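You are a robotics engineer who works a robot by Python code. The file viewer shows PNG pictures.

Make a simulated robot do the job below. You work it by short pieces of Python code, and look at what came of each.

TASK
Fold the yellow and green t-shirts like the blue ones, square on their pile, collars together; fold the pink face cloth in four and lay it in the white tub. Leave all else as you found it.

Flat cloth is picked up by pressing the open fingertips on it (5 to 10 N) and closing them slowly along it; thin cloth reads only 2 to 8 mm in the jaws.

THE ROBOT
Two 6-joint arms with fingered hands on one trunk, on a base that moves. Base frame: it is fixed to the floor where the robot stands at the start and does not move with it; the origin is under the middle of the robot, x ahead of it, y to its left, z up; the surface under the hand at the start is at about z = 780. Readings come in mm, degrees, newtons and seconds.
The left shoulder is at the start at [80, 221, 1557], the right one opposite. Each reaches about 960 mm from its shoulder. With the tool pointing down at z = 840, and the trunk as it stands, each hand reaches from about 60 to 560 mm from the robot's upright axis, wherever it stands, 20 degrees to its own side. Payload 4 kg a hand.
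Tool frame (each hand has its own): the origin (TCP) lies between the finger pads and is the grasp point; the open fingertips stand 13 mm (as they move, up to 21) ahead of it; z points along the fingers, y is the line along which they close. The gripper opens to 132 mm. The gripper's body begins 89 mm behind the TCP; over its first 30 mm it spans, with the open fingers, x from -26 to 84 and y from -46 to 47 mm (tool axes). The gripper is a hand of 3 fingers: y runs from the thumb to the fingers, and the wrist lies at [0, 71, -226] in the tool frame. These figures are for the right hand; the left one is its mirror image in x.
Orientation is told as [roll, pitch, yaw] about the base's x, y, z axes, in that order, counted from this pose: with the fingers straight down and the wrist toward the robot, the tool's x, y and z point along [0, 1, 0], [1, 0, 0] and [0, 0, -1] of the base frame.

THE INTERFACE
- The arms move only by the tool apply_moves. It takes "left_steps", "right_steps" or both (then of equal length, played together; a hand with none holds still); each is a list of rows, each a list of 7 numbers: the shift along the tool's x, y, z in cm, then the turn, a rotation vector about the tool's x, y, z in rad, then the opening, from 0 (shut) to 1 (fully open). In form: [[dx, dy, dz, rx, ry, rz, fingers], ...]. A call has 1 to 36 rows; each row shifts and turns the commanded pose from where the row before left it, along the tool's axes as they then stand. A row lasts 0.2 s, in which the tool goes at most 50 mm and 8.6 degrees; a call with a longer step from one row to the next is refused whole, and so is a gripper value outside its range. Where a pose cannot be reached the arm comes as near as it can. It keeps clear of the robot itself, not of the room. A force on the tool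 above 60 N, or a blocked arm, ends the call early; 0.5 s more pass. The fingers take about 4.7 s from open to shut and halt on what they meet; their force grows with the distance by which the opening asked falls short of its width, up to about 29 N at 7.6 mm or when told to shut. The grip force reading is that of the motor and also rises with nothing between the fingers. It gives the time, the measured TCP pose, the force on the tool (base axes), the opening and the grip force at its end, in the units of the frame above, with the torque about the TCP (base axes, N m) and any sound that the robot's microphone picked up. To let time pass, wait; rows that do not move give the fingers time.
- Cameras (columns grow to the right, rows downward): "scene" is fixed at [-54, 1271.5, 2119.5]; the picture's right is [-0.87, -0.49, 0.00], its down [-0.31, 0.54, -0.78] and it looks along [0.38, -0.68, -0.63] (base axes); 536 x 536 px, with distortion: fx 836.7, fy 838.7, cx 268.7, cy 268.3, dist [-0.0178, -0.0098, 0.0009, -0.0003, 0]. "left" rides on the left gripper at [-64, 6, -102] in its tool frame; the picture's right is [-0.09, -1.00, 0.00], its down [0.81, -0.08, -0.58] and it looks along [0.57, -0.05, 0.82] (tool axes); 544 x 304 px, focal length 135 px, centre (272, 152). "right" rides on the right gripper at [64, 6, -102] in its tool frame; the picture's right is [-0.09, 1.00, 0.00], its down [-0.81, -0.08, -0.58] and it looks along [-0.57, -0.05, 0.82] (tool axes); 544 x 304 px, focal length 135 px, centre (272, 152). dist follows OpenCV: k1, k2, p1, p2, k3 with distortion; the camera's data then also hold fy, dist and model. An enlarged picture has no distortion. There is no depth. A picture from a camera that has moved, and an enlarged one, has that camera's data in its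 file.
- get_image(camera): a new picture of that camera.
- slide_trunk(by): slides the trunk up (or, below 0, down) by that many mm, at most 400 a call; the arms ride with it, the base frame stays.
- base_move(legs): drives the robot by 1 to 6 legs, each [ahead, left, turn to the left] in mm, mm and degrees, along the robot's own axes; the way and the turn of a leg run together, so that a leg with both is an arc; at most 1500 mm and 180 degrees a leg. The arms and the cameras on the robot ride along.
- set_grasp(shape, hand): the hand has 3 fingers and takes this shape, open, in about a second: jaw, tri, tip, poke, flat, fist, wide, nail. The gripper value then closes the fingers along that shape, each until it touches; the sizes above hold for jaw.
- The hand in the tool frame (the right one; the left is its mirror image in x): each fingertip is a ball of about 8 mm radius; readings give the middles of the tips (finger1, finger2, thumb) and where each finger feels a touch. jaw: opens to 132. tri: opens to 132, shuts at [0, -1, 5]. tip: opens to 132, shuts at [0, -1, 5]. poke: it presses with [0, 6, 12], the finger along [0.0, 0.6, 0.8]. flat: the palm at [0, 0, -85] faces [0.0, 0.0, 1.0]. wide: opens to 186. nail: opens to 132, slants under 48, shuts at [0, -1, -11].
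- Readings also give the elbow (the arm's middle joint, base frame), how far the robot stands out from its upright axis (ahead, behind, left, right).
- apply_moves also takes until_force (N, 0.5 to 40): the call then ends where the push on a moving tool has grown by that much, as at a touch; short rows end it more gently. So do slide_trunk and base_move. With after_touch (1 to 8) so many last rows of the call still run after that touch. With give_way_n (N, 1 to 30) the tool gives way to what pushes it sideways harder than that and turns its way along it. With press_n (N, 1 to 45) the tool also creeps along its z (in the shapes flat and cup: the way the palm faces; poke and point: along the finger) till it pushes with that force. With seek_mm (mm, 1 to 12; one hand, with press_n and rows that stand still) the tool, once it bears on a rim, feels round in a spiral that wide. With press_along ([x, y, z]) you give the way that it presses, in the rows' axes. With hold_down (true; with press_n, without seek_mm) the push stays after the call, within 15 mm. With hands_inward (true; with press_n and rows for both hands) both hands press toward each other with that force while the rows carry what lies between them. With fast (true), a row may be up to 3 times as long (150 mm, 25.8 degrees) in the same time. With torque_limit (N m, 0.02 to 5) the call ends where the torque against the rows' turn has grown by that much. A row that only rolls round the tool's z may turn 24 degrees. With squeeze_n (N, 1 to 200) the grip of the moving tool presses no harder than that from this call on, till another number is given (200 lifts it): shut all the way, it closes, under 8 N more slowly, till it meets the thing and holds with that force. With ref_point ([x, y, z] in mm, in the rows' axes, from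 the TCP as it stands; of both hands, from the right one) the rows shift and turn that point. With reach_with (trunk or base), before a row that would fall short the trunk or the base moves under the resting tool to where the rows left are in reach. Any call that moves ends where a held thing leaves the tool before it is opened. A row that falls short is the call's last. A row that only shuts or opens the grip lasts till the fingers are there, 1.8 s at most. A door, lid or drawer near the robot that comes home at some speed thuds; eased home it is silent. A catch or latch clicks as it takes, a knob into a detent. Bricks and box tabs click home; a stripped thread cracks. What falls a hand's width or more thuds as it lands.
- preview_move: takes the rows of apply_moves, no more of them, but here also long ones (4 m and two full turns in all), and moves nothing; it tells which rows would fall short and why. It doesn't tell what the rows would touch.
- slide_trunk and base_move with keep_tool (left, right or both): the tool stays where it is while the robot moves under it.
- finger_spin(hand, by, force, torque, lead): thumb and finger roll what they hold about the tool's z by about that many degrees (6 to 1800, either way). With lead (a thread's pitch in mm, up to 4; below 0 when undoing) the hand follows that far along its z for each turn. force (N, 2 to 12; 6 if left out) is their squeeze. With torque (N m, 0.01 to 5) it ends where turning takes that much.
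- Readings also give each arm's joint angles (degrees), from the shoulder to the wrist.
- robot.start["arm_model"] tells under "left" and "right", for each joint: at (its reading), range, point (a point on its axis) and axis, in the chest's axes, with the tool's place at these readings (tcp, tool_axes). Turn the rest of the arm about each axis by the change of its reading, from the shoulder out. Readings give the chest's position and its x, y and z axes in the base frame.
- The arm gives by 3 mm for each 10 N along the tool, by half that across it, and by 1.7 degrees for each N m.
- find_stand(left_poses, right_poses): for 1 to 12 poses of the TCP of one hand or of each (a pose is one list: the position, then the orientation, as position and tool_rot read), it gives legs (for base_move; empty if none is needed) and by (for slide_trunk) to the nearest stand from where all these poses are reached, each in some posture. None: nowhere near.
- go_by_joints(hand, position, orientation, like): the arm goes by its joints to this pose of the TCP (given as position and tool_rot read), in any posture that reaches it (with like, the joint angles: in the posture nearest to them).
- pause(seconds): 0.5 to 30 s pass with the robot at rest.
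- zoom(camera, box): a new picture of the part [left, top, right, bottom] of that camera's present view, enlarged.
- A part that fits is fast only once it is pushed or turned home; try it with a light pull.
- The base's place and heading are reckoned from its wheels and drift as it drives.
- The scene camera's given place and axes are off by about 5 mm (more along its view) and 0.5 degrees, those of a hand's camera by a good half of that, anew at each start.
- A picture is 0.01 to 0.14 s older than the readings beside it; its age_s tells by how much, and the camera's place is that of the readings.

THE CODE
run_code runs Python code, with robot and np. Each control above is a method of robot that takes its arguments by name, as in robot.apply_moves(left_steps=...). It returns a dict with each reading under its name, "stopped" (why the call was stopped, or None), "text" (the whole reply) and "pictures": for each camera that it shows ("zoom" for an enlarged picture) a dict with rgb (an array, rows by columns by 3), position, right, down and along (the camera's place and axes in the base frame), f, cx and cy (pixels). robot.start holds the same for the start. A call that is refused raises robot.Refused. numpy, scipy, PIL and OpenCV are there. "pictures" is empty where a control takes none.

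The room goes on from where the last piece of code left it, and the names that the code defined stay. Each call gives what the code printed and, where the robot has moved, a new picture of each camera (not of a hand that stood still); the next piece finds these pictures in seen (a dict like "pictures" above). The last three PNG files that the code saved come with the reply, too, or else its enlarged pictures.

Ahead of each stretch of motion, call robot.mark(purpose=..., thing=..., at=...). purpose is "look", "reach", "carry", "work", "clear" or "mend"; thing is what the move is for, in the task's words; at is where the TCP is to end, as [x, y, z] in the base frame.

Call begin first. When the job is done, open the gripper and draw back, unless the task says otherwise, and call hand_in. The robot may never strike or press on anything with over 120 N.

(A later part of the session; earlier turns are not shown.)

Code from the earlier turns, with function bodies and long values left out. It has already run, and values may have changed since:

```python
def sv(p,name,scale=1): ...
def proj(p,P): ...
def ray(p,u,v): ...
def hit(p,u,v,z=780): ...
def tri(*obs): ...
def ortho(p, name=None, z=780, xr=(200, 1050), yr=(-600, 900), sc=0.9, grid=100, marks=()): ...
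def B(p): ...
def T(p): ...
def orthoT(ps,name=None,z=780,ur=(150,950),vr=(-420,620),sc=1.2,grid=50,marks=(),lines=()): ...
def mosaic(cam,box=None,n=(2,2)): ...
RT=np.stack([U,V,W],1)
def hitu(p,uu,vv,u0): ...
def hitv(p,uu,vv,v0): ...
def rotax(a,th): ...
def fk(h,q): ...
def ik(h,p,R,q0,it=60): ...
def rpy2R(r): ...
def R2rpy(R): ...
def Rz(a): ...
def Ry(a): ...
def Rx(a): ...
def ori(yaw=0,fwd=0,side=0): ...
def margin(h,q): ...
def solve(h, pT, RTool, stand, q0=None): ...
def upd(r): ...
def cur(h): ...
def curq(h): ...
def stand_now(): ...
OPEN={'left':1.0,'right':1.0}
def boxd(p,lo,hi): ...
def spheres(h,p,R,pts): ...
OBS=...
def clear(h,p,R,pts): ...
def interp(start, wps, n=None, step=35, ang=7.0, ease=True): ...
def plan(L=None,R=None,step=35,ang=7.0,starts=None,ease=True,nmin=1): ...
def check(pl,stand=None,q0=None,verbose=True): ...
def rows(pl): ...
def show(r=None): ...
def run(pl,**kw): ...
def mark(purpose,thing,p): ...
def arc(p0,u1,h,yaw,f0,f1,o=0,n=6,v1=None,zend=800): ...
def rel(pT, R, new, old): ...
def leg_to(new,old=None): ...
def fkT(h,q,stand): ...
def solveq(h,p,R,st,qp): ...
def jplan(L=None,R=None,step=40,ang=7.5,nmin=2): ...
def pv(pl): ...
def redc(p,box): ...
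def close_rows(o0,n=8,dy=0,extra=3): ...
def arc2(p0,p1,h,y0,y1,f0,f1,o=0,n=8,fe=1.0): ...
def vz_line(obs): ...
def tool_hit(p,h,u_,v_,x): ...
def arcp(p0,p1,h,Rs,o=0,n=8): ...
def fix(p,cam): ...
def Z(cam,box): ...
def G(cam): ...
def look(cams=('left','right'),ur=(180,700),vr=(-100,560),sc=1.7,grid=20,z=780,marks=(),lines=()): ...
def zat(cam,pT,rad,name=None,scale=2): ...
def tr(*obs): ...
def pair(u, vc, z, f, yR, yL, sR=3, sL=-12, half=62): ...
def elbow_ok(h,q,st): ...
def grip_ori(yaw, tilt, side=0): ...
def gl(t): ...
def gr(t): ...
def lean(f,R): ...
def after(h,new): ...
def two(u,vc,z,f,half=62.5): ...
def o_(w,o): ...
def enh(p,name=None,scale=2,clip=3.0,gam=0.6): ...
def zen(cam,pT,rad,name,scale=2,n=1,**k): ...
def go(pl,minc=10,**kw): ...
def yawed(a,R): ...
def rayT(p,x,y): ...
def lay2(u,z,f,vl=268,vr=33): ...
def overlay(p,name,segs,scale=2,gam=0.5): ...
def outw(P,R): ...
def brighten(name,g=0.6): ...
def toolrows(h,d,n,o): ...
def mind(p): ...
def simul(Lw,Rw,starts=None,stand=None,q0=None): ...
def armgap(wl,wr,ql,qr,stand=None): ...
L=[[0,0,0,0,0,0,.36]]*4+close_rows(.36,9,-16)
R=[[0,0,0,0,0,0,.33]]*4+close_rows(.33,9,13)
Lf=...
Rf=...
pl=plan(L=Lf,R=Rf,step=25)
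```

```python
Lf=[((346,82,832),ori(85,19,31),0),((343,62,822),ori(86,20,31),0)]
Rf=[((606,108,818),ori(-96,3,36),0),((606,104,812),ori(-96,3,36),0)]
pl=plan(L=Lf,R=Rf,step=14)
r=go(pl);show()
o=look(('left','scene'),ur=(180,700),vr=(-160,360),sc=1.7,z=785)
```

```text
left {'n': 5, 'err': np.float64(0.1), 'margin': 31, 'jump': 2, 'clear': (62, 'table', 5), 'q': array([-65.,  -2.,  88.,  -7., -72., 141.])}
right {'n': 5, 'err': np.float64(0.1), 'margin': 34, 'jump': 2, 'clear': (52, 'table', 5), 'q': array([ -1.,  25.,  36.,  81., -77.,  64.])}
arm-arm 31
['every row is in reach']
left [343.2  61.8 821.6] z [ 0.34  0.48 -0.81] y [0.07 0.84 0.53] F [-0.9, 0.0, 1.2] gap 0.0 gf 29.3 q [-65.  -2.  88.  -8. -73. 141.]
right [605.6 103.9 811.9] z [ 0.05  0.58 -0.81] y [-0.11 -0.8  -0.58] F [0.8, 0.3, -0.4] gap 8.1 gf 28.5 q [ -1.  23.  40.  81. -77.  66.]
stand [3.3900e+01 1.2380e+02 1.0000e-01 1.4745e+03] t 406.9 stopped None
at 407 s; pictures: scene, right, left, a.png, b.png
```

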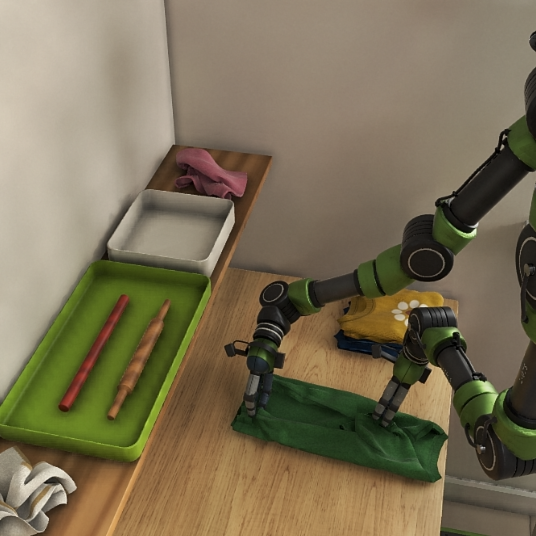

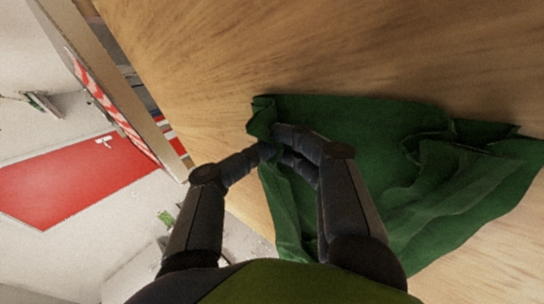

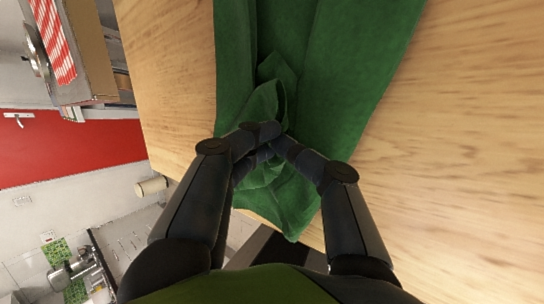

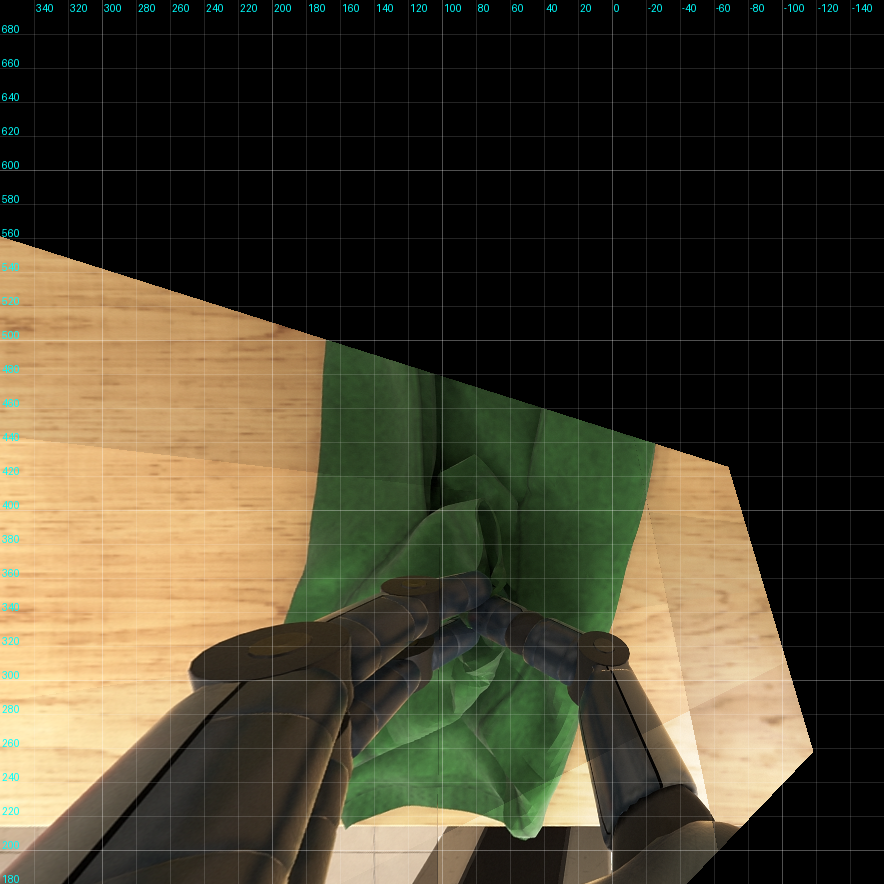

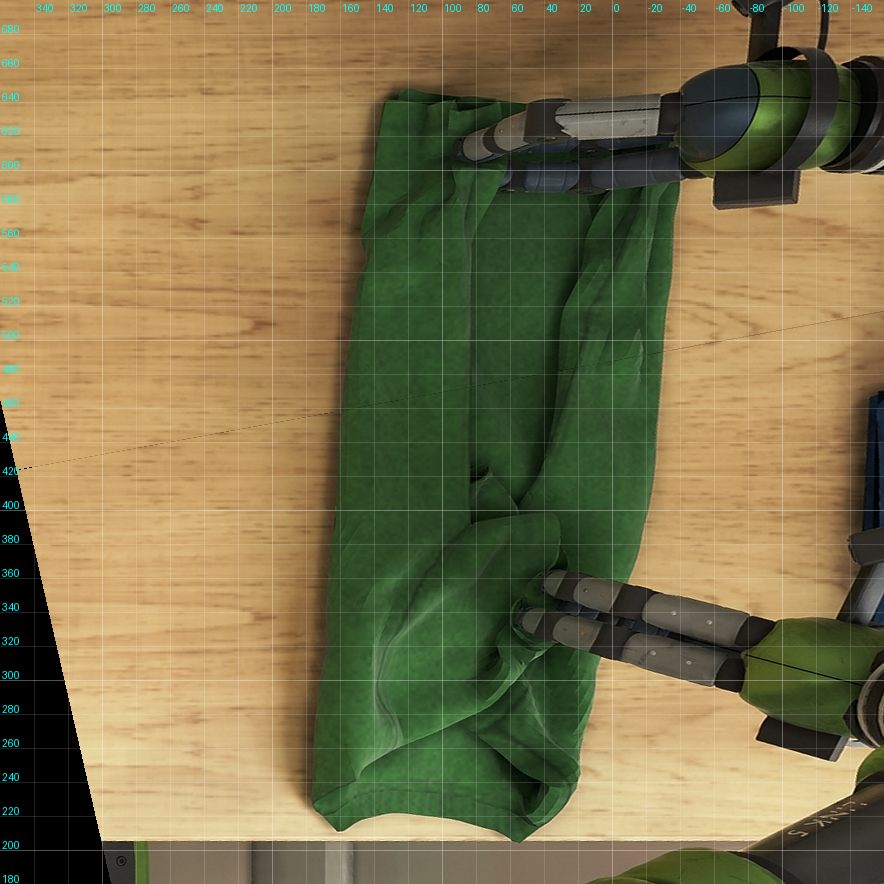

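```python
pl=plan(L=[((336,74,814),ori(86,20,31),0)],R=[((606,106,810),ori(-96,3,35),0)],step=8)
r=go(pl)
mark('clear','green t-shirt',(340,90,880))
Pl,Rl=cur('left');Pr,Rr=cur('right')
pl=plan(L=[(Pl+Rl[:,1]*6+np.array([0,0,2]),Rl,0.2)],R=[(Pr-Rr[:,1]*7+np.array([0,0,2]),Rr,0.23)],nmin=4)
r=go(pl)
Pl,Rl=cur('left');Pr,Rr=cur('right')
pl=plan(L=[(Pl-Rl[:,2]*20+np.array([0,0,8]),Rl,0.22),((335,85,885),ori(84,10,12),0.3)],R=[(Pr-Rr[:,2]*22+np.array([0,0,4]),Rr,0.25),((590,50,862),ori(-96,8,15),0.32)],step=25)
r=go(pl);show()
o=look(('left','right','scene'),ur=(180,700),vr=(-160,360),sc=1.7,z=788)
```

```text
left {'n': 4, 'err': np.float64(0.0), 'margin': 30, 'jump': 1, 'clear': (54, 'table', 4), 'q': array([-65.,  -3.,  89.,  -8., -71., 142.])}
right {'n': 4, 'err': np.float64(0.2), 'margin': 35, 'jump': 0, 'clear': (51, 'table', 3), 'q': array([ -2.,  24.,  37.,  81., -76.,  65.])}
arm-arm 31
['every row is in reach']
left {'n': 4, 'err': np.float64(0.0), 'margin': 30, 'jump': 1, 'clear': (54, 'table', 0), 'q': array([-65.,  -4.,  90.,  -8., -72., 141.])}
right {'n': 4, 'err': np.float64(0.2), 'margin': 35, 'jump': 1, 'clear': (50, 'table', 0), 'q': array([ -3.,  24.,  39.,  81., -76.,  66.])}
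arm-arm 41
['every row is in reach']
left {'n': 6, 'err': np.float64(0.0), 'margin': 30, 'jump': 7, 'clear': (59, 'table', 0), 'q': array([-51., -12., 111.,  14., -75., 131.])}
right {'n': 6, 'err': np.float64(0.1), 'margin': 37, 'jump': 10, 'clear': (56, 'table', 0), 'q': array([ -3.,   9.,  78.,  56., -76.,  89.])}
arm-arm 12
['every row is in reach']
left [335.4  84.9 885.4] z [ 0.17  0.21 -0.96] y [0.1  0.97 0.23] F [-0.2, -0.2, 0.4] gap 38.7 gf 0.1 q [-52. -12. 112.  14. -75. 131.]
right [590.6  50.1 863.2] z [ 0.14  0.26 -0.96] y [-0.11 -0.96 -0.27] F [0.3, 0.3, -0.7] gap 40.8 gf 0.0 q [ -3.   9.  80.  55. -76.  90.]
stand [3.3900e+01 1.2380e+02 1.0000e-01 1.4745e+03] t 411.5 stopped None
at 412 s; pictures: scene, right, left, a.png, b.png, c.png
```

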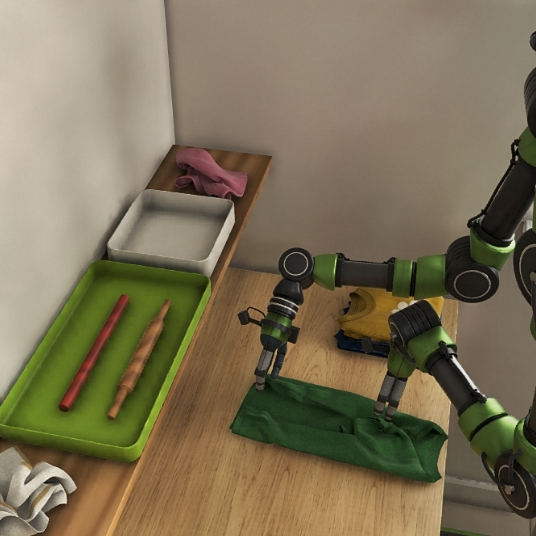

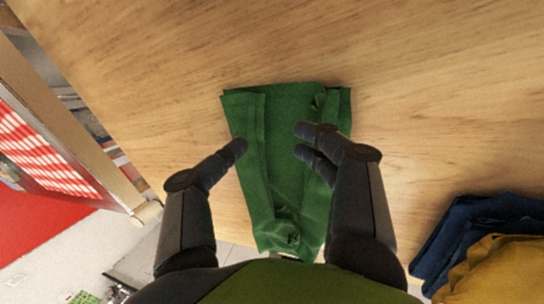

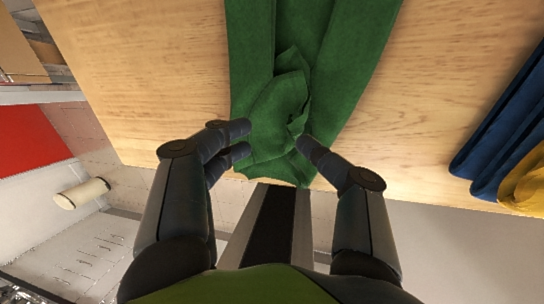

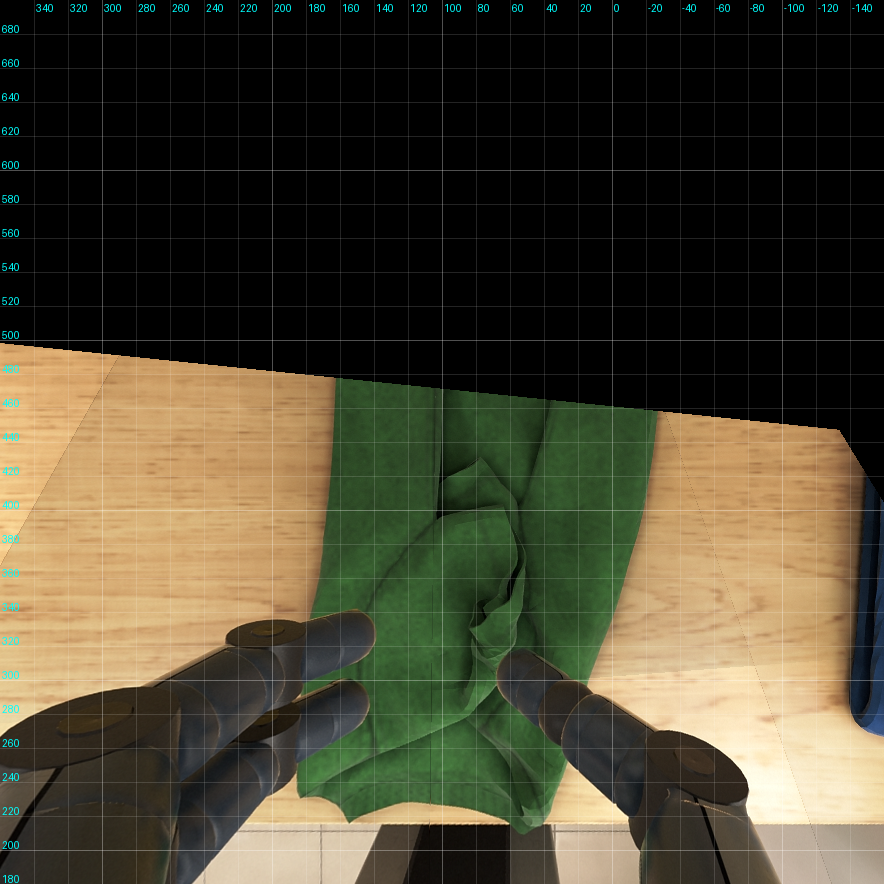

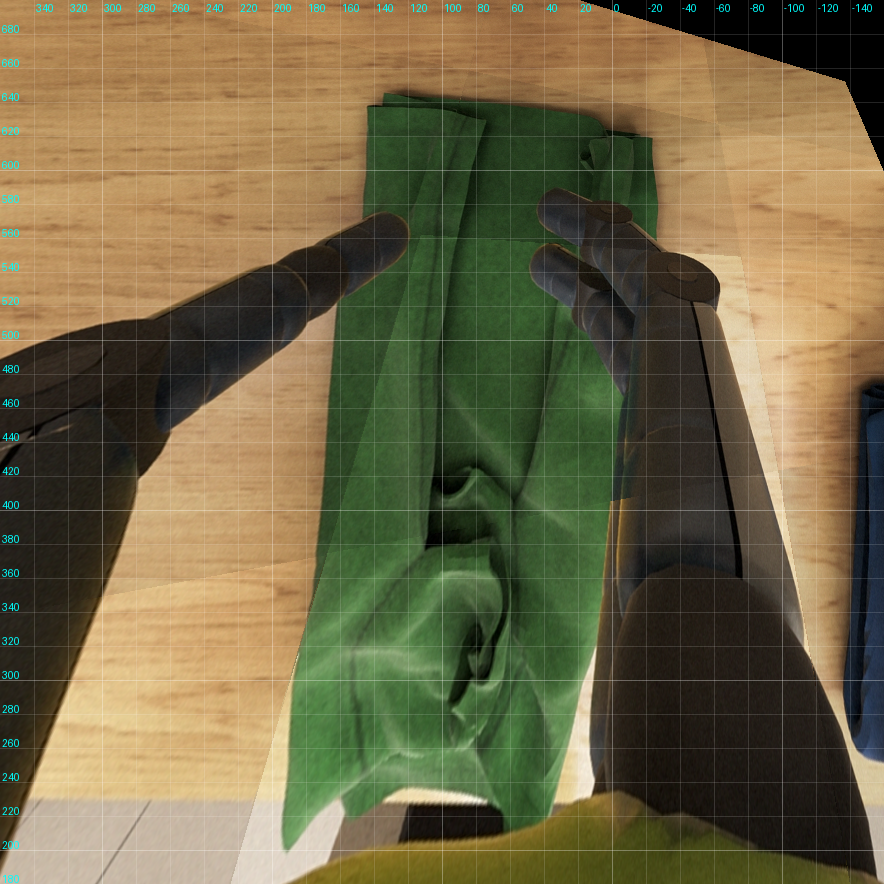

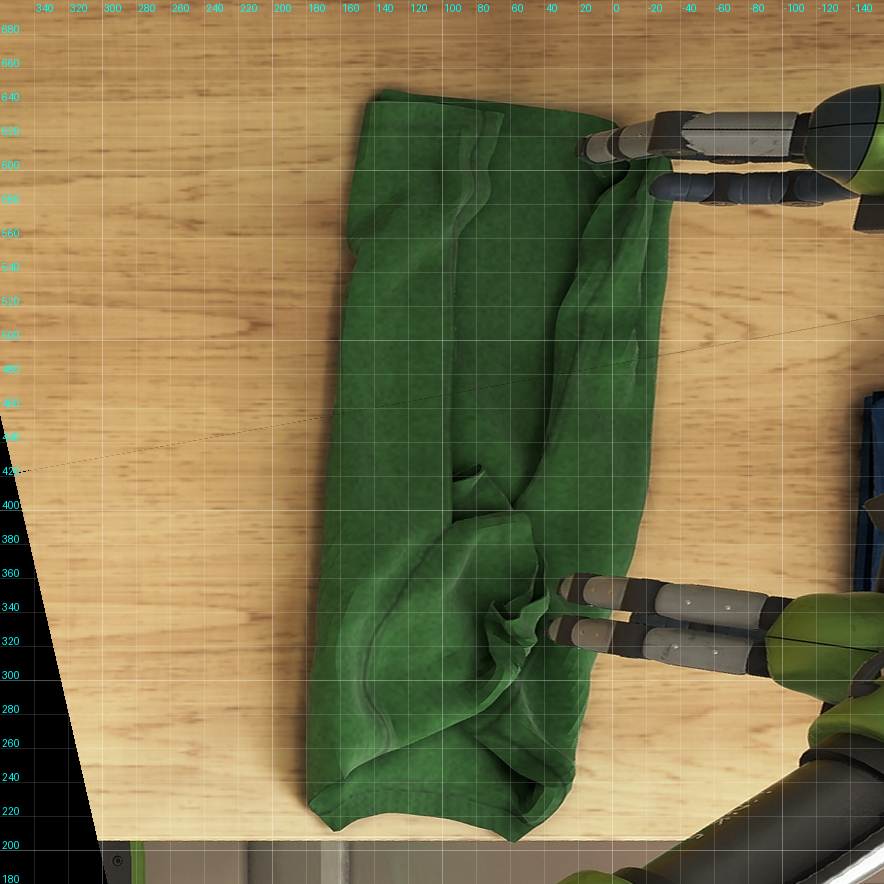

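```python
z1=zen('left',(300,90,800),110,'a.png',2,n=2)
z2=zen('scene',(300,90,800),110,'b.png',2,n=2)
z3=zen('right',(600,55,790),110,'c.png',2,n=2)
```

```text
at 412 s; pictures: a.png, b.png, c.png
```

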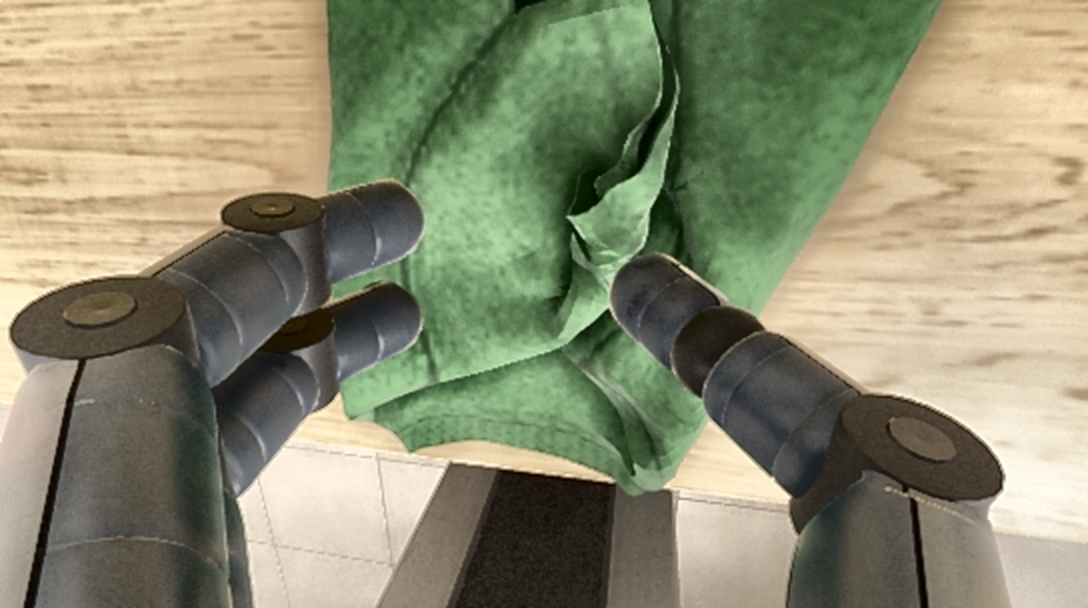

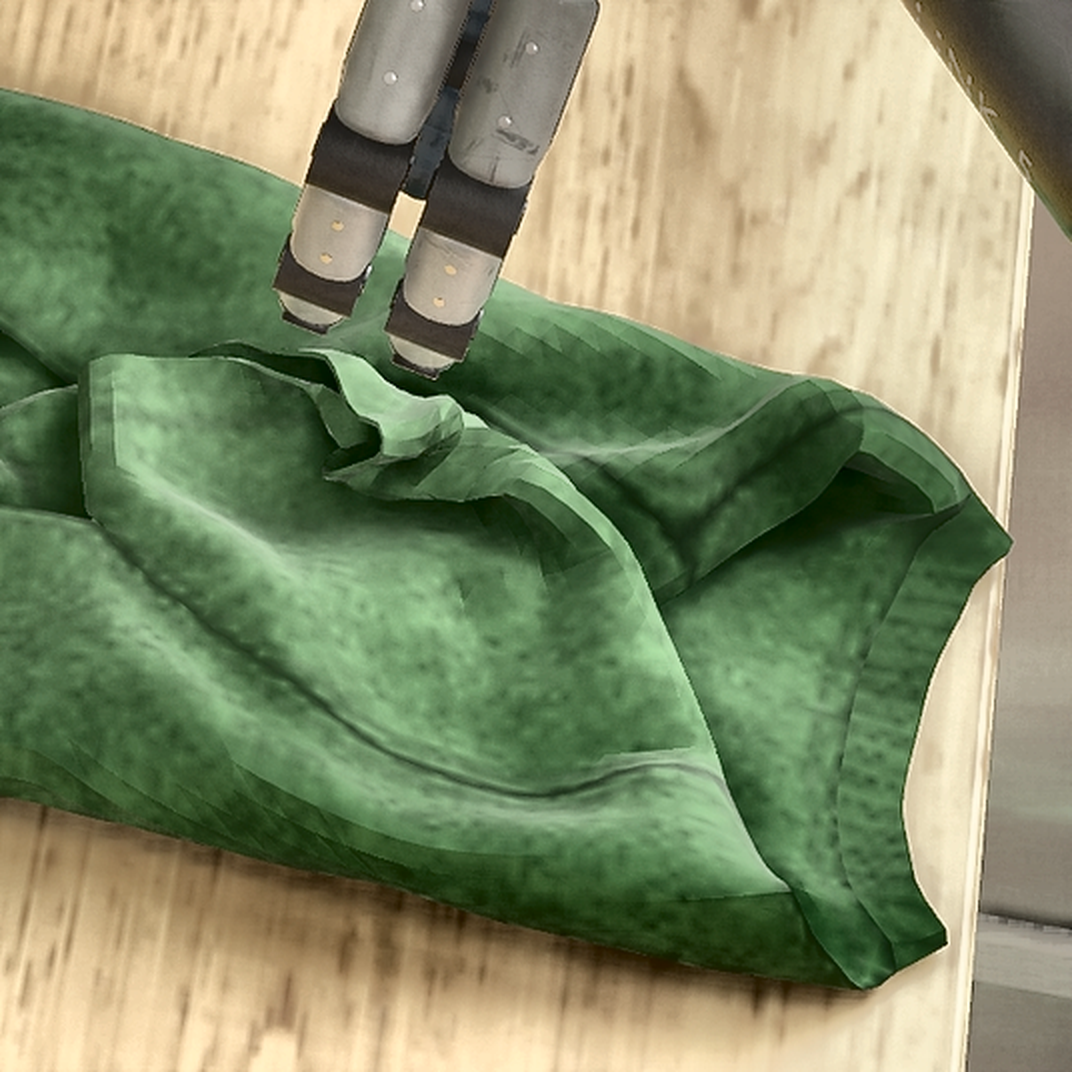

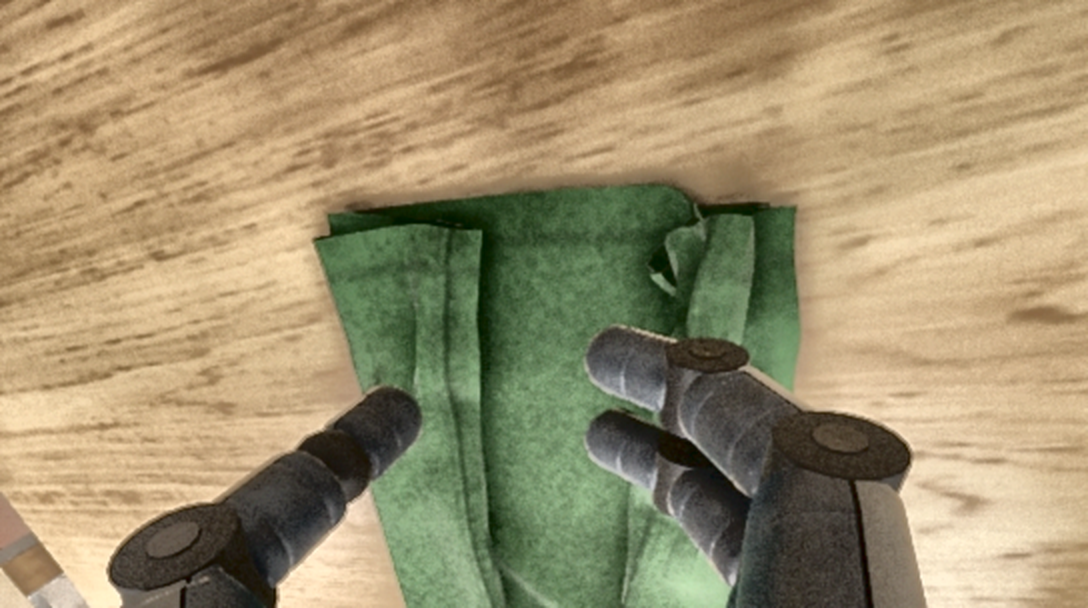

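```python
print('bunch',tr((z1,570,216),(z2,326,470)))
print('L hem',np.round(T(hit(z3,314,238,795))),np.round(T(hit(z3,329,214,783))),'R hem',np.round(T(hit(z3,796,207,788))))
ql=np.array([-30,20,50,30,-70,100.]);qr=np.array([7,13,67,41,-77,89.])
for stand in [(34,124,0,1475),(60,100,0,1475),(60,60,0,1475),(60,60,0,1450),(80,60,0,1480)]:
    for psi in (45,60,75):
        out=[]
        for h,p,R,q in (('left',(622,140,796),ori(psi-6,0,0),ql),('right',(603,-25,796),ori(-psi-6,0,0),qr)):
            a=solve(h,np.array(p,float),R,np.array(stand,float),q);out.append((round(a[1],1),round(margin(h,a[0])),np.round(a[0]).astype(int).tolist(),round(clear(h,np.array(p,float),R,a[2])[0])))
        print(stand,psi,out)
print(OBS)
```

```text
[340.  83. 805.] [5.3 5.3]
bunch [340.20829681  83.05980864 805.13222211]
L hem [531.  32. 795.] [545.  20. 783.] R hem [ 540. -199.  788.]
(34, 124, 0, 1475) 45 [(np.float64(23.2), 0, [-16, 51, 2, 31, -81, 42], 6), (np.float64(0.0), 19, [-2, 31, 39, 31, -96, 49], 28)]
(34, 124, 0, 1475) 60 [(np.float64(9.2), 0, [-15, 52, 2, 39, -72, 50], -4), (np.float64(0.0), 24, [-1, 27, 46, 36, -91, 62], 33)]
(34, 124, 0, 1475) 75 [(np.float64(0.0), 26, [-15, 37, 28, 41, -75, 69], 28), (np.float64(0.0), 31, [0, 22, 53, 40, -84, 74], 41)]
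(60, 100, 0, 1475) 45 [(np.float64(0.0), 23, [-14, 39, 25, 31, -90, 46], 17), (np.float64(0.0), 17, [-5, 25, 50, 32, -98, 53], 28)]
(60, 100, 0, 1475) 60 [(np.float64(0.0), 27, [-13, 32, 37, 36, -88, 60], 25), (np.float64(0.0), 23, [-4, 21, 55, 37, -92, 66], 33)]
(60, 100, 0, 1475) 75 [(np.float64(0.1), 33, [-13, 27, 45, 40, -82, 73], 28), (np.float64(0.2), 30, [-3, 17, 61, 40, -85, 78], 40)]
(60, 60, 0, 1475) 45 [(np.float64(0.0), 20, [-10, 35, 32, 29, -95, 44], 20), (np.float64(0.2), 20, [-9, 26, 48, 34, -95, 57], 28)]
(60, 60, 0, 1475) 60 [(np.float64(0.0), 24, [-9, 30, 41, 35, -91, 57], 26), (np.float64(0.0), 26, [-8, 22, 54, 38, -89, 69], 33)]
(60, 60, 0, 1475) 75 [(np.float64(0.0), 29, [-8, 25, 48, 39, -86, 70], 28), (np.float64(0.0), 34, [-8, 18, 60, 41, -81, 81], 41)]
(60, 60, 0, 1450) 45 [(np.float64(0.1), 13, [-10, 31, 43, 30, -102, 48], 24), (np.float64(0.1), 15, [-9, 24, 56, 34, -100, 60], 28)]
(60, 60, 0, 1450) 60 [(np.float64(0.0), 18, [-9, 27, 50, 35, -97, 61], 26), (np.float64(0.0), 22, [-8, 20, 61, 38, -93, 72], 33)]
(60, 60, 0, 1450) 75 [(np.float64(0.2), 25, [-8, 23, 56, 39, -90, 74], 28), (np.float64(0.0), 30, [-8, 17, 66, 40, -85, 85], 41)]
(80, 60, 0, 1480) 45 [(np.float64(0.2), 17, [-11, 29, 41, 30, -98, 46], 22), (np.float64(0.1), 19, [-9, 22, 53, 34, -96, 58], 28)]
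(80, 60, 0, 1480) 60 [(np.float64(0.0), 22, [-9, 25, 47, 35, -93, 59], 26), (np.float64(0.0), 25, [-9, 18, 59, 38, -90, 70], 33)]
(80, 60, 0, 1480) 75 [(np.float64(0.1), 29, [-9, 21, 54, 39, -86, 71], 28), (np.float64(0.0), 33, [-8, 15, 64, 41, -82, 82], 41)]
{'shelf': ([665, -400, 1106], [930, 900, 1132]), 'tray': ([672, 60, 1132], [930, 560, 1175]), 'tub': ([680, -160, 1132], [930, 80, 1200]), 'wallR': ([-900, -900, 0], [1000, -397, 3000]), 'wallB': ([912, -900, 0], [1200, 900, 3000]), 'table': ([203, -380, 740], [905, 515, 780]), 'counter': ([400, 518, 780], [930, 1200, 848]), 'pile': ([245, -330, 780], [490, -140, 862])}
at 412 s; pictures: none, as the robot has not moved
```

```python
def R2rpy(R):
    # table-frame rotation -> [roll,pitch,yaw]
    from scipy.optimize import least_squares
    Rb=RT@R
    best=None
    for x0 in ([0,0,0],[0,-30,60],[0,-30,-60]):
        s=least_squares(lambda x:(rpy2R(x)-Rb).ravel(),np.array(x0,float))
        if best is None or s.cost<best.cost: best=s
    return best.x
def fs(Lp,Rp):
    f=lambda W:[[float(x) for x in np.r_[B(np.array(p,float)),R2rpy(R)]] for p,R in W]
    kw={}
    if Lp: kw['left_poses']=f(Lp)
    if Rp: kw['right_poses']=f(Rp)
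    r=robot.find_stand(**kw);return r['text']
for fw in (20,35,50):
    for yw in (25,0):
        print(fw,yw,fs([((245,178,828),ori(yw,fw,-8))],[((240,28,828),ori(-yw-6,fw,8))]))
```

```text
20 25 legs: []
by: 0.0
20 0 legs: []
by: 0.0
35 25 legs: []
by: 0.0
35 0 legs: []
by: 0.0
50 25 legs: []
by: 0.0
50 0 legs: []
by: 0.0
at 412 s; pictures: scene
```

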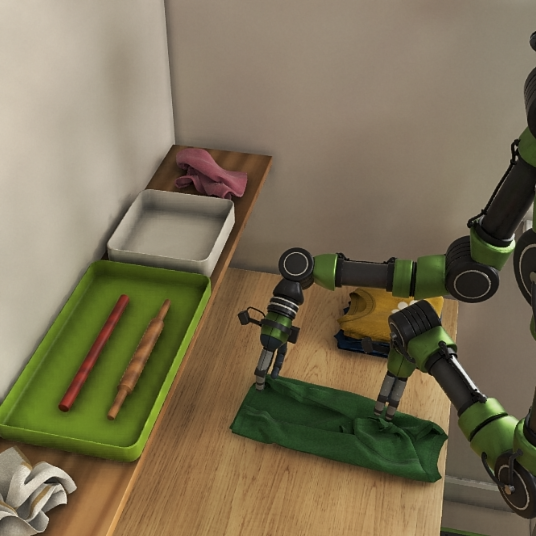

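```python
def halve(endlean=38,yl=15,yr=-27):
    L=[((616,140,830),ori(50,3,0),0),((570,146,900),ori(45,12,-2),0),((450,158,975),ori(33,25,-5),0),((330,170,935),ori(22,34,-8),0),((262,176,865),ori(yl,endlean,-8),0),((243,178,832),ori(yl,endlean,-8),0)]
    R=[((600,-22,830),ori(-62,3,0),0),((554,-14,900),ori(-57,12,2),0),((438,0,975),ori(-45,25,5),0),((322,14,935),ori(-34,34,8),0),((256,23,865),ori(yr,endlean,8),0),((238,26,832),ori(yr,endlean,8),0)]
    return L,R
def proxy(Lw,Rw,stand,verbose=True):
    s=stand_now();d=np.array([s[0]-stand[0],s[1]-stand[1],s[3]-stand[3]])
    sh=lambda W:[(np.array(p,float)+d,R,o) for p,R,o in W] if W else None
    pl=plan(L=sh(Lw),R=sh(Rw),step=70,ang=14)
    print(len(next(iter(pl.values()))[0]));t=robot.preview_move(**rows(pl))['text'];print([l for l in t.split('\n') if 'fingertips at' not in l])
    return pl
S2=(50,75,0,1470)
Lh,Rh=halve()
stL=(np.array([620,139,794.]),ori(52,0,0),0);stR=(np.array([603,-23,794.]),ori(-64,0,0),0)
plh=plan(L=Lh,R=Rh,starts={'left':stL,'right':stR},step=40)
rs=check(plh,stand=np.array(S2,float),q0={'left':np.array([-10,35,32,29,-95,44.]),'right':np.array([-9,26,48,34,-95,57.])});print(mind(plh))
p=proxy([stL]+Lh,[stR]+Rh,S2)
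```

```text
Traceback (most recent call last):
  File "code209", line 15, in <module>
    rs=check(plh,stand=np.array(S2,float),q0={'left':np.array([-10,35,32,29,-95,44.]),'right':np.array([-9,26,48,34,-95,57.])});print(mind(plh))
  File "code8", line 54, in check
    stand=stand or stand_now();res={};SP={}
          ^^^^^^^^^^^^^^^^^^^^
ValueError: The truth value of an array with more than one element is ambiguous. Use a.any() or a.all()
at 412 s; pictures: none, as the robot has not moved
```

```python
rs=check(plh,stand=S2,q0={'left':np.array([-10,35,32,29,-95,44.]),'right':np.array([-9,26,48,34,-95,57.])});print(mind(plh))
p=proxy([stL]+Lh,[stR]+Rh,S2)
```

```text
left {'n': 15, 'err': np.float64(0.2), 'margin': 0, 'jump': 17, 'clear': (-17, 'shelf', 2), 'q': array([-68., -46., 119.,   9., -58.,  76.])}
right {'n': 15, 'err': np.float64(0.2), 'margin': 7, 'jump': 14, 'clear': (-24, 'wallR', 14), 'q': array([-81., -40., 116.,   4., -52., 100.])}
arm-arm 20
[58. 56. 52. 50. 47. 42. 39. 36. 33. 30. 28. 26. 20. 15. 13. 12.]
14
['every row is in reach']
at 412 s; pictures: scene
```

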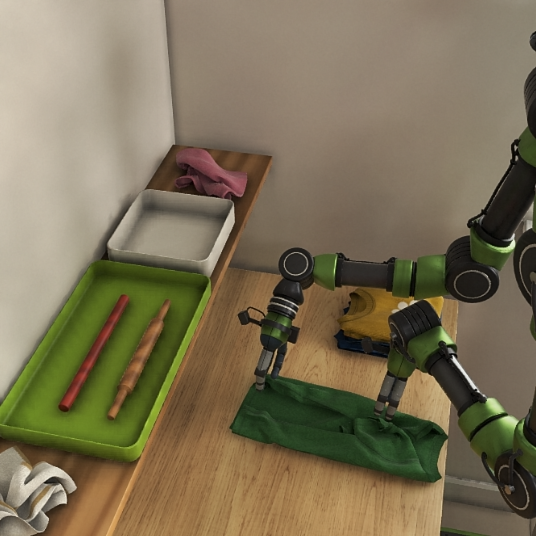

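```python
S2=(58,108,0,1468);S3=(58,108,0,1560)
stL=(np.array([620,139,794.]),ori(54,0,0),0);stR=(np.array([603,-23,794.]),ori(-66,0,0),0)
L1=[((612,140,815),ori(54,5,0),0),((575,145,855),ori(50,14,-1),0),((470,156,895),ori(42,24,-3),0)]
R1=[((595,-22,815),ori(-66,5,0),0),((559,-15,855),ori(-62,14,1),0),((457,-3,895),ori(-54,24,3),0)]
p1=plan(L=L1,R=R1,starts={'left':stL,'right':stR},step=40)
rs=check(p1,stand=S2,q0={'left':np.array([-10,35,32,29,-95,44.]),'right':np.array([-9,26,48,34,-95,57.])});print(mind(p1))
up=lambda w,dz:(np.array(w[0],float)+[0,0,dz],w[1],w[2])
for lean_,yl,yr in ((38,25,-37),(45,25,-37),(30,25,-37)):
    L2=[((400,162,978),ori(36,28,-4),0),((315,171,930),ori(30,34,-5),0),((262,176,870),ori(yl,lean_,-6),0),((243,178,832),ori(yl,lean_,-6),0)]
    R2=[((390,6,978),ori(-48,28,4),0),((308,16,930),ori(-42,34,5),0),((256,23,870),ori(yr,lean_,6),0),((238,26,832),ori(yr,lean_,6),0)]
    p2=plan(L=L2,R=R2,starts={'left':up(L1[-1],92),'right':up(R1[-1],92)},step=40)
    rs2=check(p2,stand=S3,q0={h:rs[h]['q'] for h in ('left','right')});print(mind(p2))
    p=proxy([up(L1[-1],92)]+L2,[up(R1[-1],92)]+R2,S3)
```

```text
left {'n': 6, 'err': np.float64(0.1), 'margin': 17, 'jump': 20, 'clear': (15, 'shelf', 1), 'q': array([-21., -11., 112.,  30., -96.,  62.])}
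right {'n': 6, 'err': np.float64(0.2), 'margin': 18, 'jump': 16, 'clear': (29, 'shelf', 1), 'q': array([ -9., -17., 116.,  34., -94.,  60.])}
arm-arm 49
[63. 63. 59. 54. 50. 47. 46.]
left {'n': 9, 'err': np.float64(0.2), 'margin': 19, 'jump': 12, 'clear': (71, 'table', 9), 'q': array([-81., -36.,  99.,   4., -41.,  98.])}
right {'n': 9, 'err': np.float64(0.2), 'margin': 21, 'jump': 21, 'clear': (10, 'wallR', 8), 'q': array([-86., -38.,  98.,  -4., -31., 118.])}
arm-arm 25
[46. 42. 37. 32. 29. 27. 24. 21. 19. 19.]
10
['every row is in reach']
left {'n': 9, 'err': np.float64(0.1), 'margin': 11, 'jump': 23, 'clear': (66, 'table', 9), 'q': array([-96., -35.,  96., -14., -41., 124.])}
right {'n': 9, 'err': np.float64(0.2), 'margin': 2, 'jump': 42, 'clear': (-1, 'wallR', 7), 'q': array([-105.,  -37.,   95.,  -30.,  -36.,  154.])}
arm-arm 24
[46. 42. 37. 32. 29. 27. 23. 20. 18. 18.]
10
['every row is in reach']
left {'n': 9, 'err': np.float64(0.1), 'margin': 19, 'jump': 9, 'clear': (76, 'table', 9), 'q': array([-64., -35., 101.,  21., -50.,  73.])}
right {'n': 9, 'err': np.float64(0.2), 'margin': 21, 'jump': 11, 'clear': (36, 'wallR', 9), 'q': array([-64., -38., 101.,  25., -40.,  79.])}
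arm-arm 26
[46. 42. 37. 32. 29. 27. 24. 21. 20. 20.]
10
['every row is in reach']
at 412 s; pictures: scene
```

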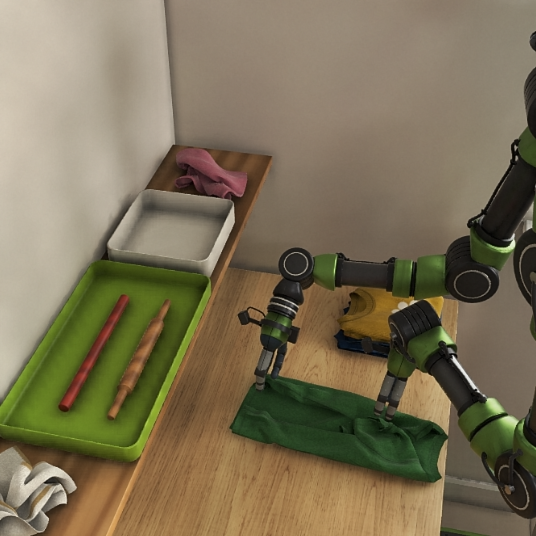

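```python
for S3 in ((-8,104,0,1535),(0,104,0,1545)):
    d=np.array(S3)[[0,1,3]]-np.array(S2)[[0,1,3]]
    sh=lambda w:(np.array(w[0],float)+d,w[1],w[2])
    lean_,yl,yr=42,24,-36
    L2=[((330,168,935),ori(32,33,-5),0),((266,176,872),ori(yl,lean_,-6),0),((243,178,832),ori(yl,lean_,-6),0)]
    R2=[((322,14,935),ori(-44,33,5),0),((260,23,872),ori(yr,lean_,6),0),((238,26,832),ori(yr,lean_,6),0)]
    p2=plan(L=L2,R=R2,starts={'left':sh(L1[-1]),'right':sh(R1[-1])},step=40)
    rs2=check(p2,stand=S3,q0={h:rs[h]['q'] for h in ('left','right')});print(mind(p2))
    for h,p,R in (('left',(425,138,805),yawed(-6,gl(7))),('right',(412,16,805),yawed(-6,gr(8)))):
        a=solve(h,np.array(p,float),R,S3,np.array([-20,20,50,20,-100,20.]));print(h,round(a[1],1),round(margin(h,a[0])),np.round(a[0]))
```

```text
left {'n': 7, 'err': np.float64(0.1), 'margin': 19, 'jump': 11, 'clear': (68, 'table', 7), 'q': array([-55., -35., 102.,  12., -48.,  67.])}
right {'n': 7, 'err': np.float64(0.1), 'margin': 21, 'jump': 12, 'clear': (56, 'wallR', 7), 'q': array([-55., -37., 102.,  16., -38.,  72.])}
arm-arm 23
[46. 41. 33. 28. 23. 18. 17. 17.]
left 0.0 11 [ -14.   24.   36.   32. -104.   19.]
right 0.0 3 [ -16.   19.   47.   10. -112.    5.]
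left {'n': 7, 'err': np.float64(0.2), 'margin': 19, 'jump': 11, 'clear': (68, 'table', 7), 'q': array([-58., -35., 100.,  10., -45.,  71.])}
right {'n': 7, 'err': np.float64(0.2), 'margin': 21, 'jump': 13, 'clear': (50, 'wallR', 7), 'q': array([-59., -37., 100.,  14., -36.,  77.])}
arm-arm 23
[46. 41. 34. 29. 23. 19. 17. 17.]
left 0.0 13 [ -14.   24.   34.   32. -102.   18.]
right 0.0 5 [ -16.   19.   45.   11. -110.    5.]
at 412 s; pictures: none, as the robot has not moved
```

```python
mark('work','green t-shirt',(326,93,804))
pl=plan(L=[((328,112,845),ori(85,3,3),0.24),((326,116,808),ori(85,0,0),0.24)],step=25)
r=go(pl);show()
pl=plan(L=[((325,106,807),ori(85,0,0),0.5),((324,96,803),ori(85,0,0),0.8)],nmin=8)
r=go(pl);show()
z1=zen('left',(320,90,800),110,'a.png',2,n=2)
z2=zen('scene',(300,90,800),110,'b.png',2,n=2)
```

```text
left {'n': 5, 'err': np.float64(0.0), 'margin': 36, 'jump': 7, 'clear': (60, 'table', 5), 'q': array([-36., -16., 100.,  37., -66., 111.])}
['every row is in reach']
left [325.7 115.5 807.9] z [-0.   -0.01 -1.  ] y [ 0.09  1.   -0.01] F [0.2, -0.2, 1.1] gap 31.8 gf 0.1 q [-36. -16. 101.  37. -66. 111.]
right [590.5  50.5 863.3] z [ 0.14  0.26 -0.96] y [-0.11 -0.96 -0.27] F [0.4, 0.2, -0.7] gap 40.8 gf 0.2 q [ -3.   9.  80.  55. -76.  90.]
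stand [3.3900e+01 1.2380e+02 1.0000e-01 1.4745e+03] t 413.1 stopped None
left {'n': 8, 'err': np.float64(0.0), 'margin': 47, 'jump': 1, 'clear': (55, 'table', 8), 'q': array([-40., -14.,  98.,  36., -64., 114.])}
['every row is in reach']
left [324.   96.9 803.3] z [ 0.01  0.01 -1.  ] y [0.09 1.   0.01] F [0.5, 0.5, 1.4] gap 107.4 gf 0.1 q [-40. -15.  99.  35. -64. 115.]
right [590.4  50.4 863.3] z [ 0.14  0.26 -0.96] y [-0.11 -0.96 -0.27] F [0.4, 0.1, -0.7] gap 40.8 gf 0.2 q [ -3.   9.  80.  55. -76.  90.]
stand [3.3900e+01 1.2380e+02 1.0000e-01 1.4745e+03] t 415.4 stopped None
at 416 s; pictures: scene, left, a.png, b.png
```

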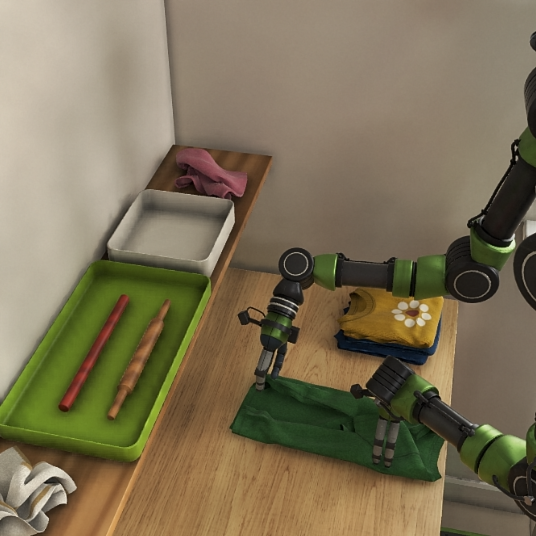

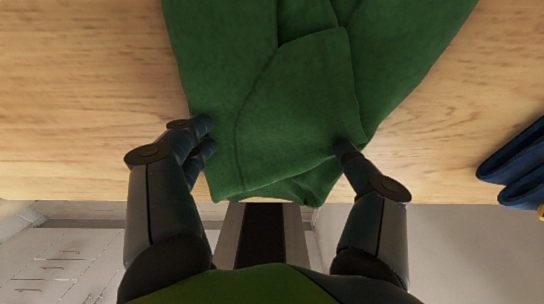

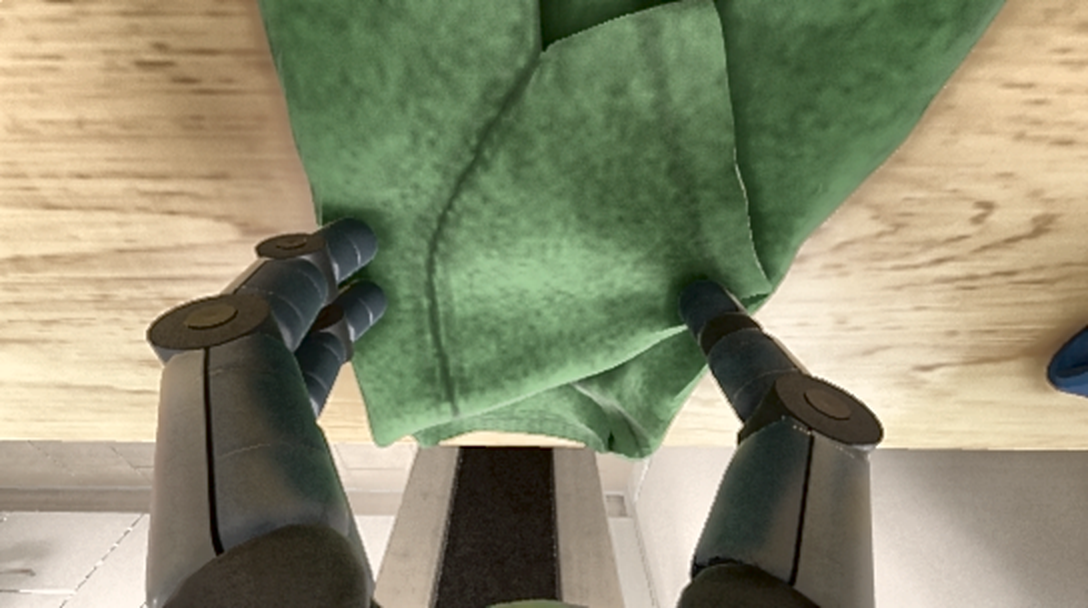

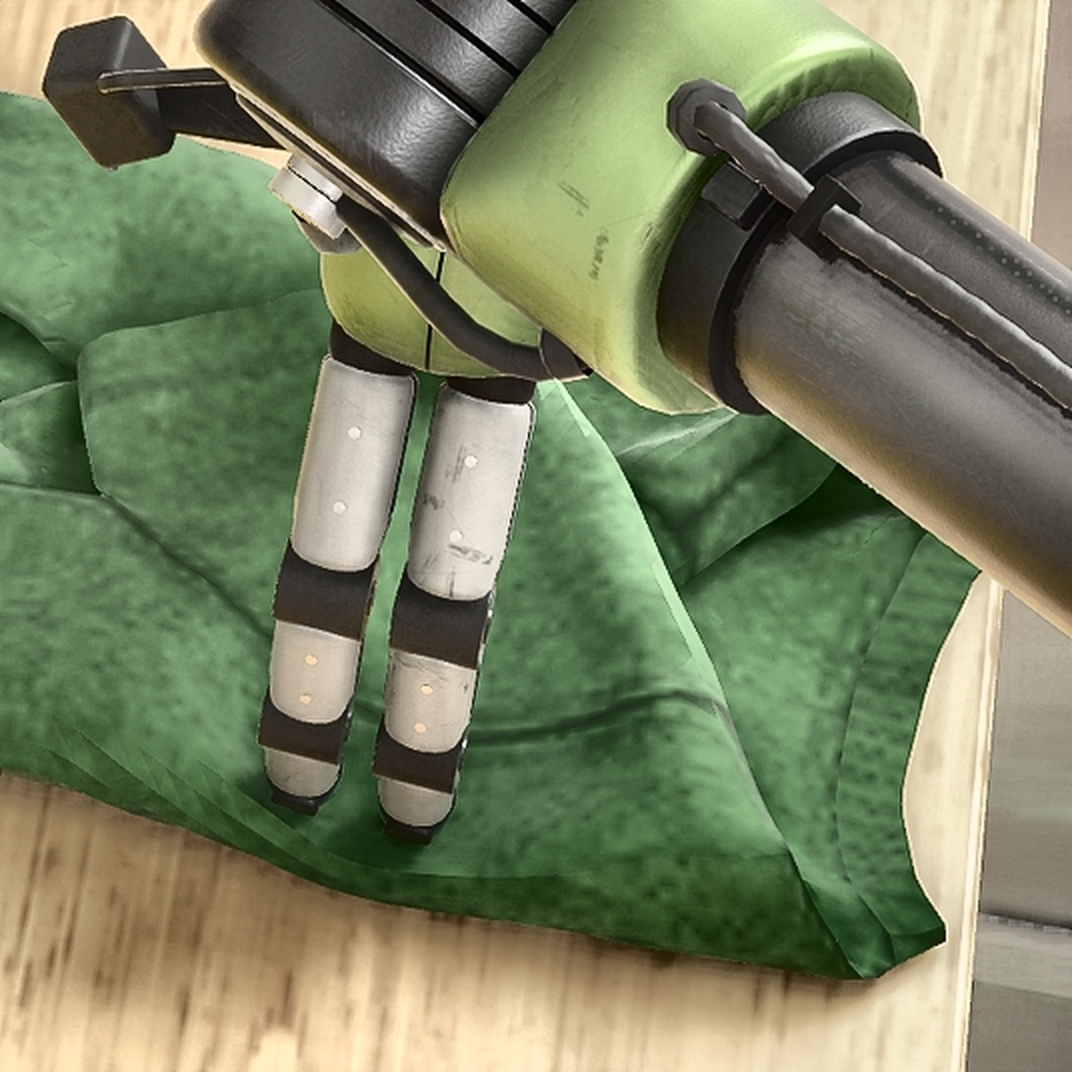

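```python
pl=plan(L=[((324,112,803),ori(85,0,0),0.8)],nmin=3)
r=go(pl)
mark('reach','green t-shirt',(620,139,803))
pl=plan(L=[((330,116,845),ori(84,2,0),0.8),((440,140,875),ori(70,6,0),0.55),((545,158,858),ori(58,8,0),0.38)],R=[((586,40,863),ori(-92,8,12),0.33),((572,15,862),ori(-80,8,6),0.36),((555,-3,856),ori(-68,8,0),0.38)],step=40)
print(mind(pl).min())
r=go(pl)
r=upd(robot.base_move(legs=[leg_to((62,108,0))]));show()
o=look(('left','right','scene'),ur=(180,700),vr=(-160,360),sc=1.7,z=788)
```

```text
left {'n': 3, 'err': np.float64(0.1), 'margin': 48, 'jump': 1, 'clear': (55, 'table', 0), 'q': array([-37., -16.,  99.,  37., -65., 111.])}
['every row is in reach']
39.0
left {'n': 8, 'err': np.float64(0.0), 'margin': 20, 'jump': 8, 'clear': (54, 'table', 0), 'q': array([-16.,  12.,  80.,  36., -95.,  74.])}
right {'n': 8, 'err': np.float64(0.2), 'margin': 18, 'jump': 3, 'clear': (57, 'shelf', 6), 'q': array([ -4.,   9.,  83.,  37., -97.,  72.])}
arm-arm 62
['every row is in reach']
left [570.9 143.7 858.2] z [ 0.14 -0.   -0.99] y [0.52 0.85 0.07] F [0.7, -0.5, 0.7] gap 50.1 gf 0.1 q [-16.  11.  81.  36. -96.  74.]
right [580.9 -18.4 856.6] z [ 0.14 -0.   -0.99] y [ 0.37 -0.93  0.05] F [0.8, -0.8, -0.5] gap 48.0 gf 0.0 q [ -4.   8.  84.  37. -97.  72.]
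stand [ 6.0000e+01  1.0970e+02 -1.0000e-01  1.4745e+03] t 420.7 stopped None
at 421 s; pictures: scene, right, left, a.png, b.png, c.png
```

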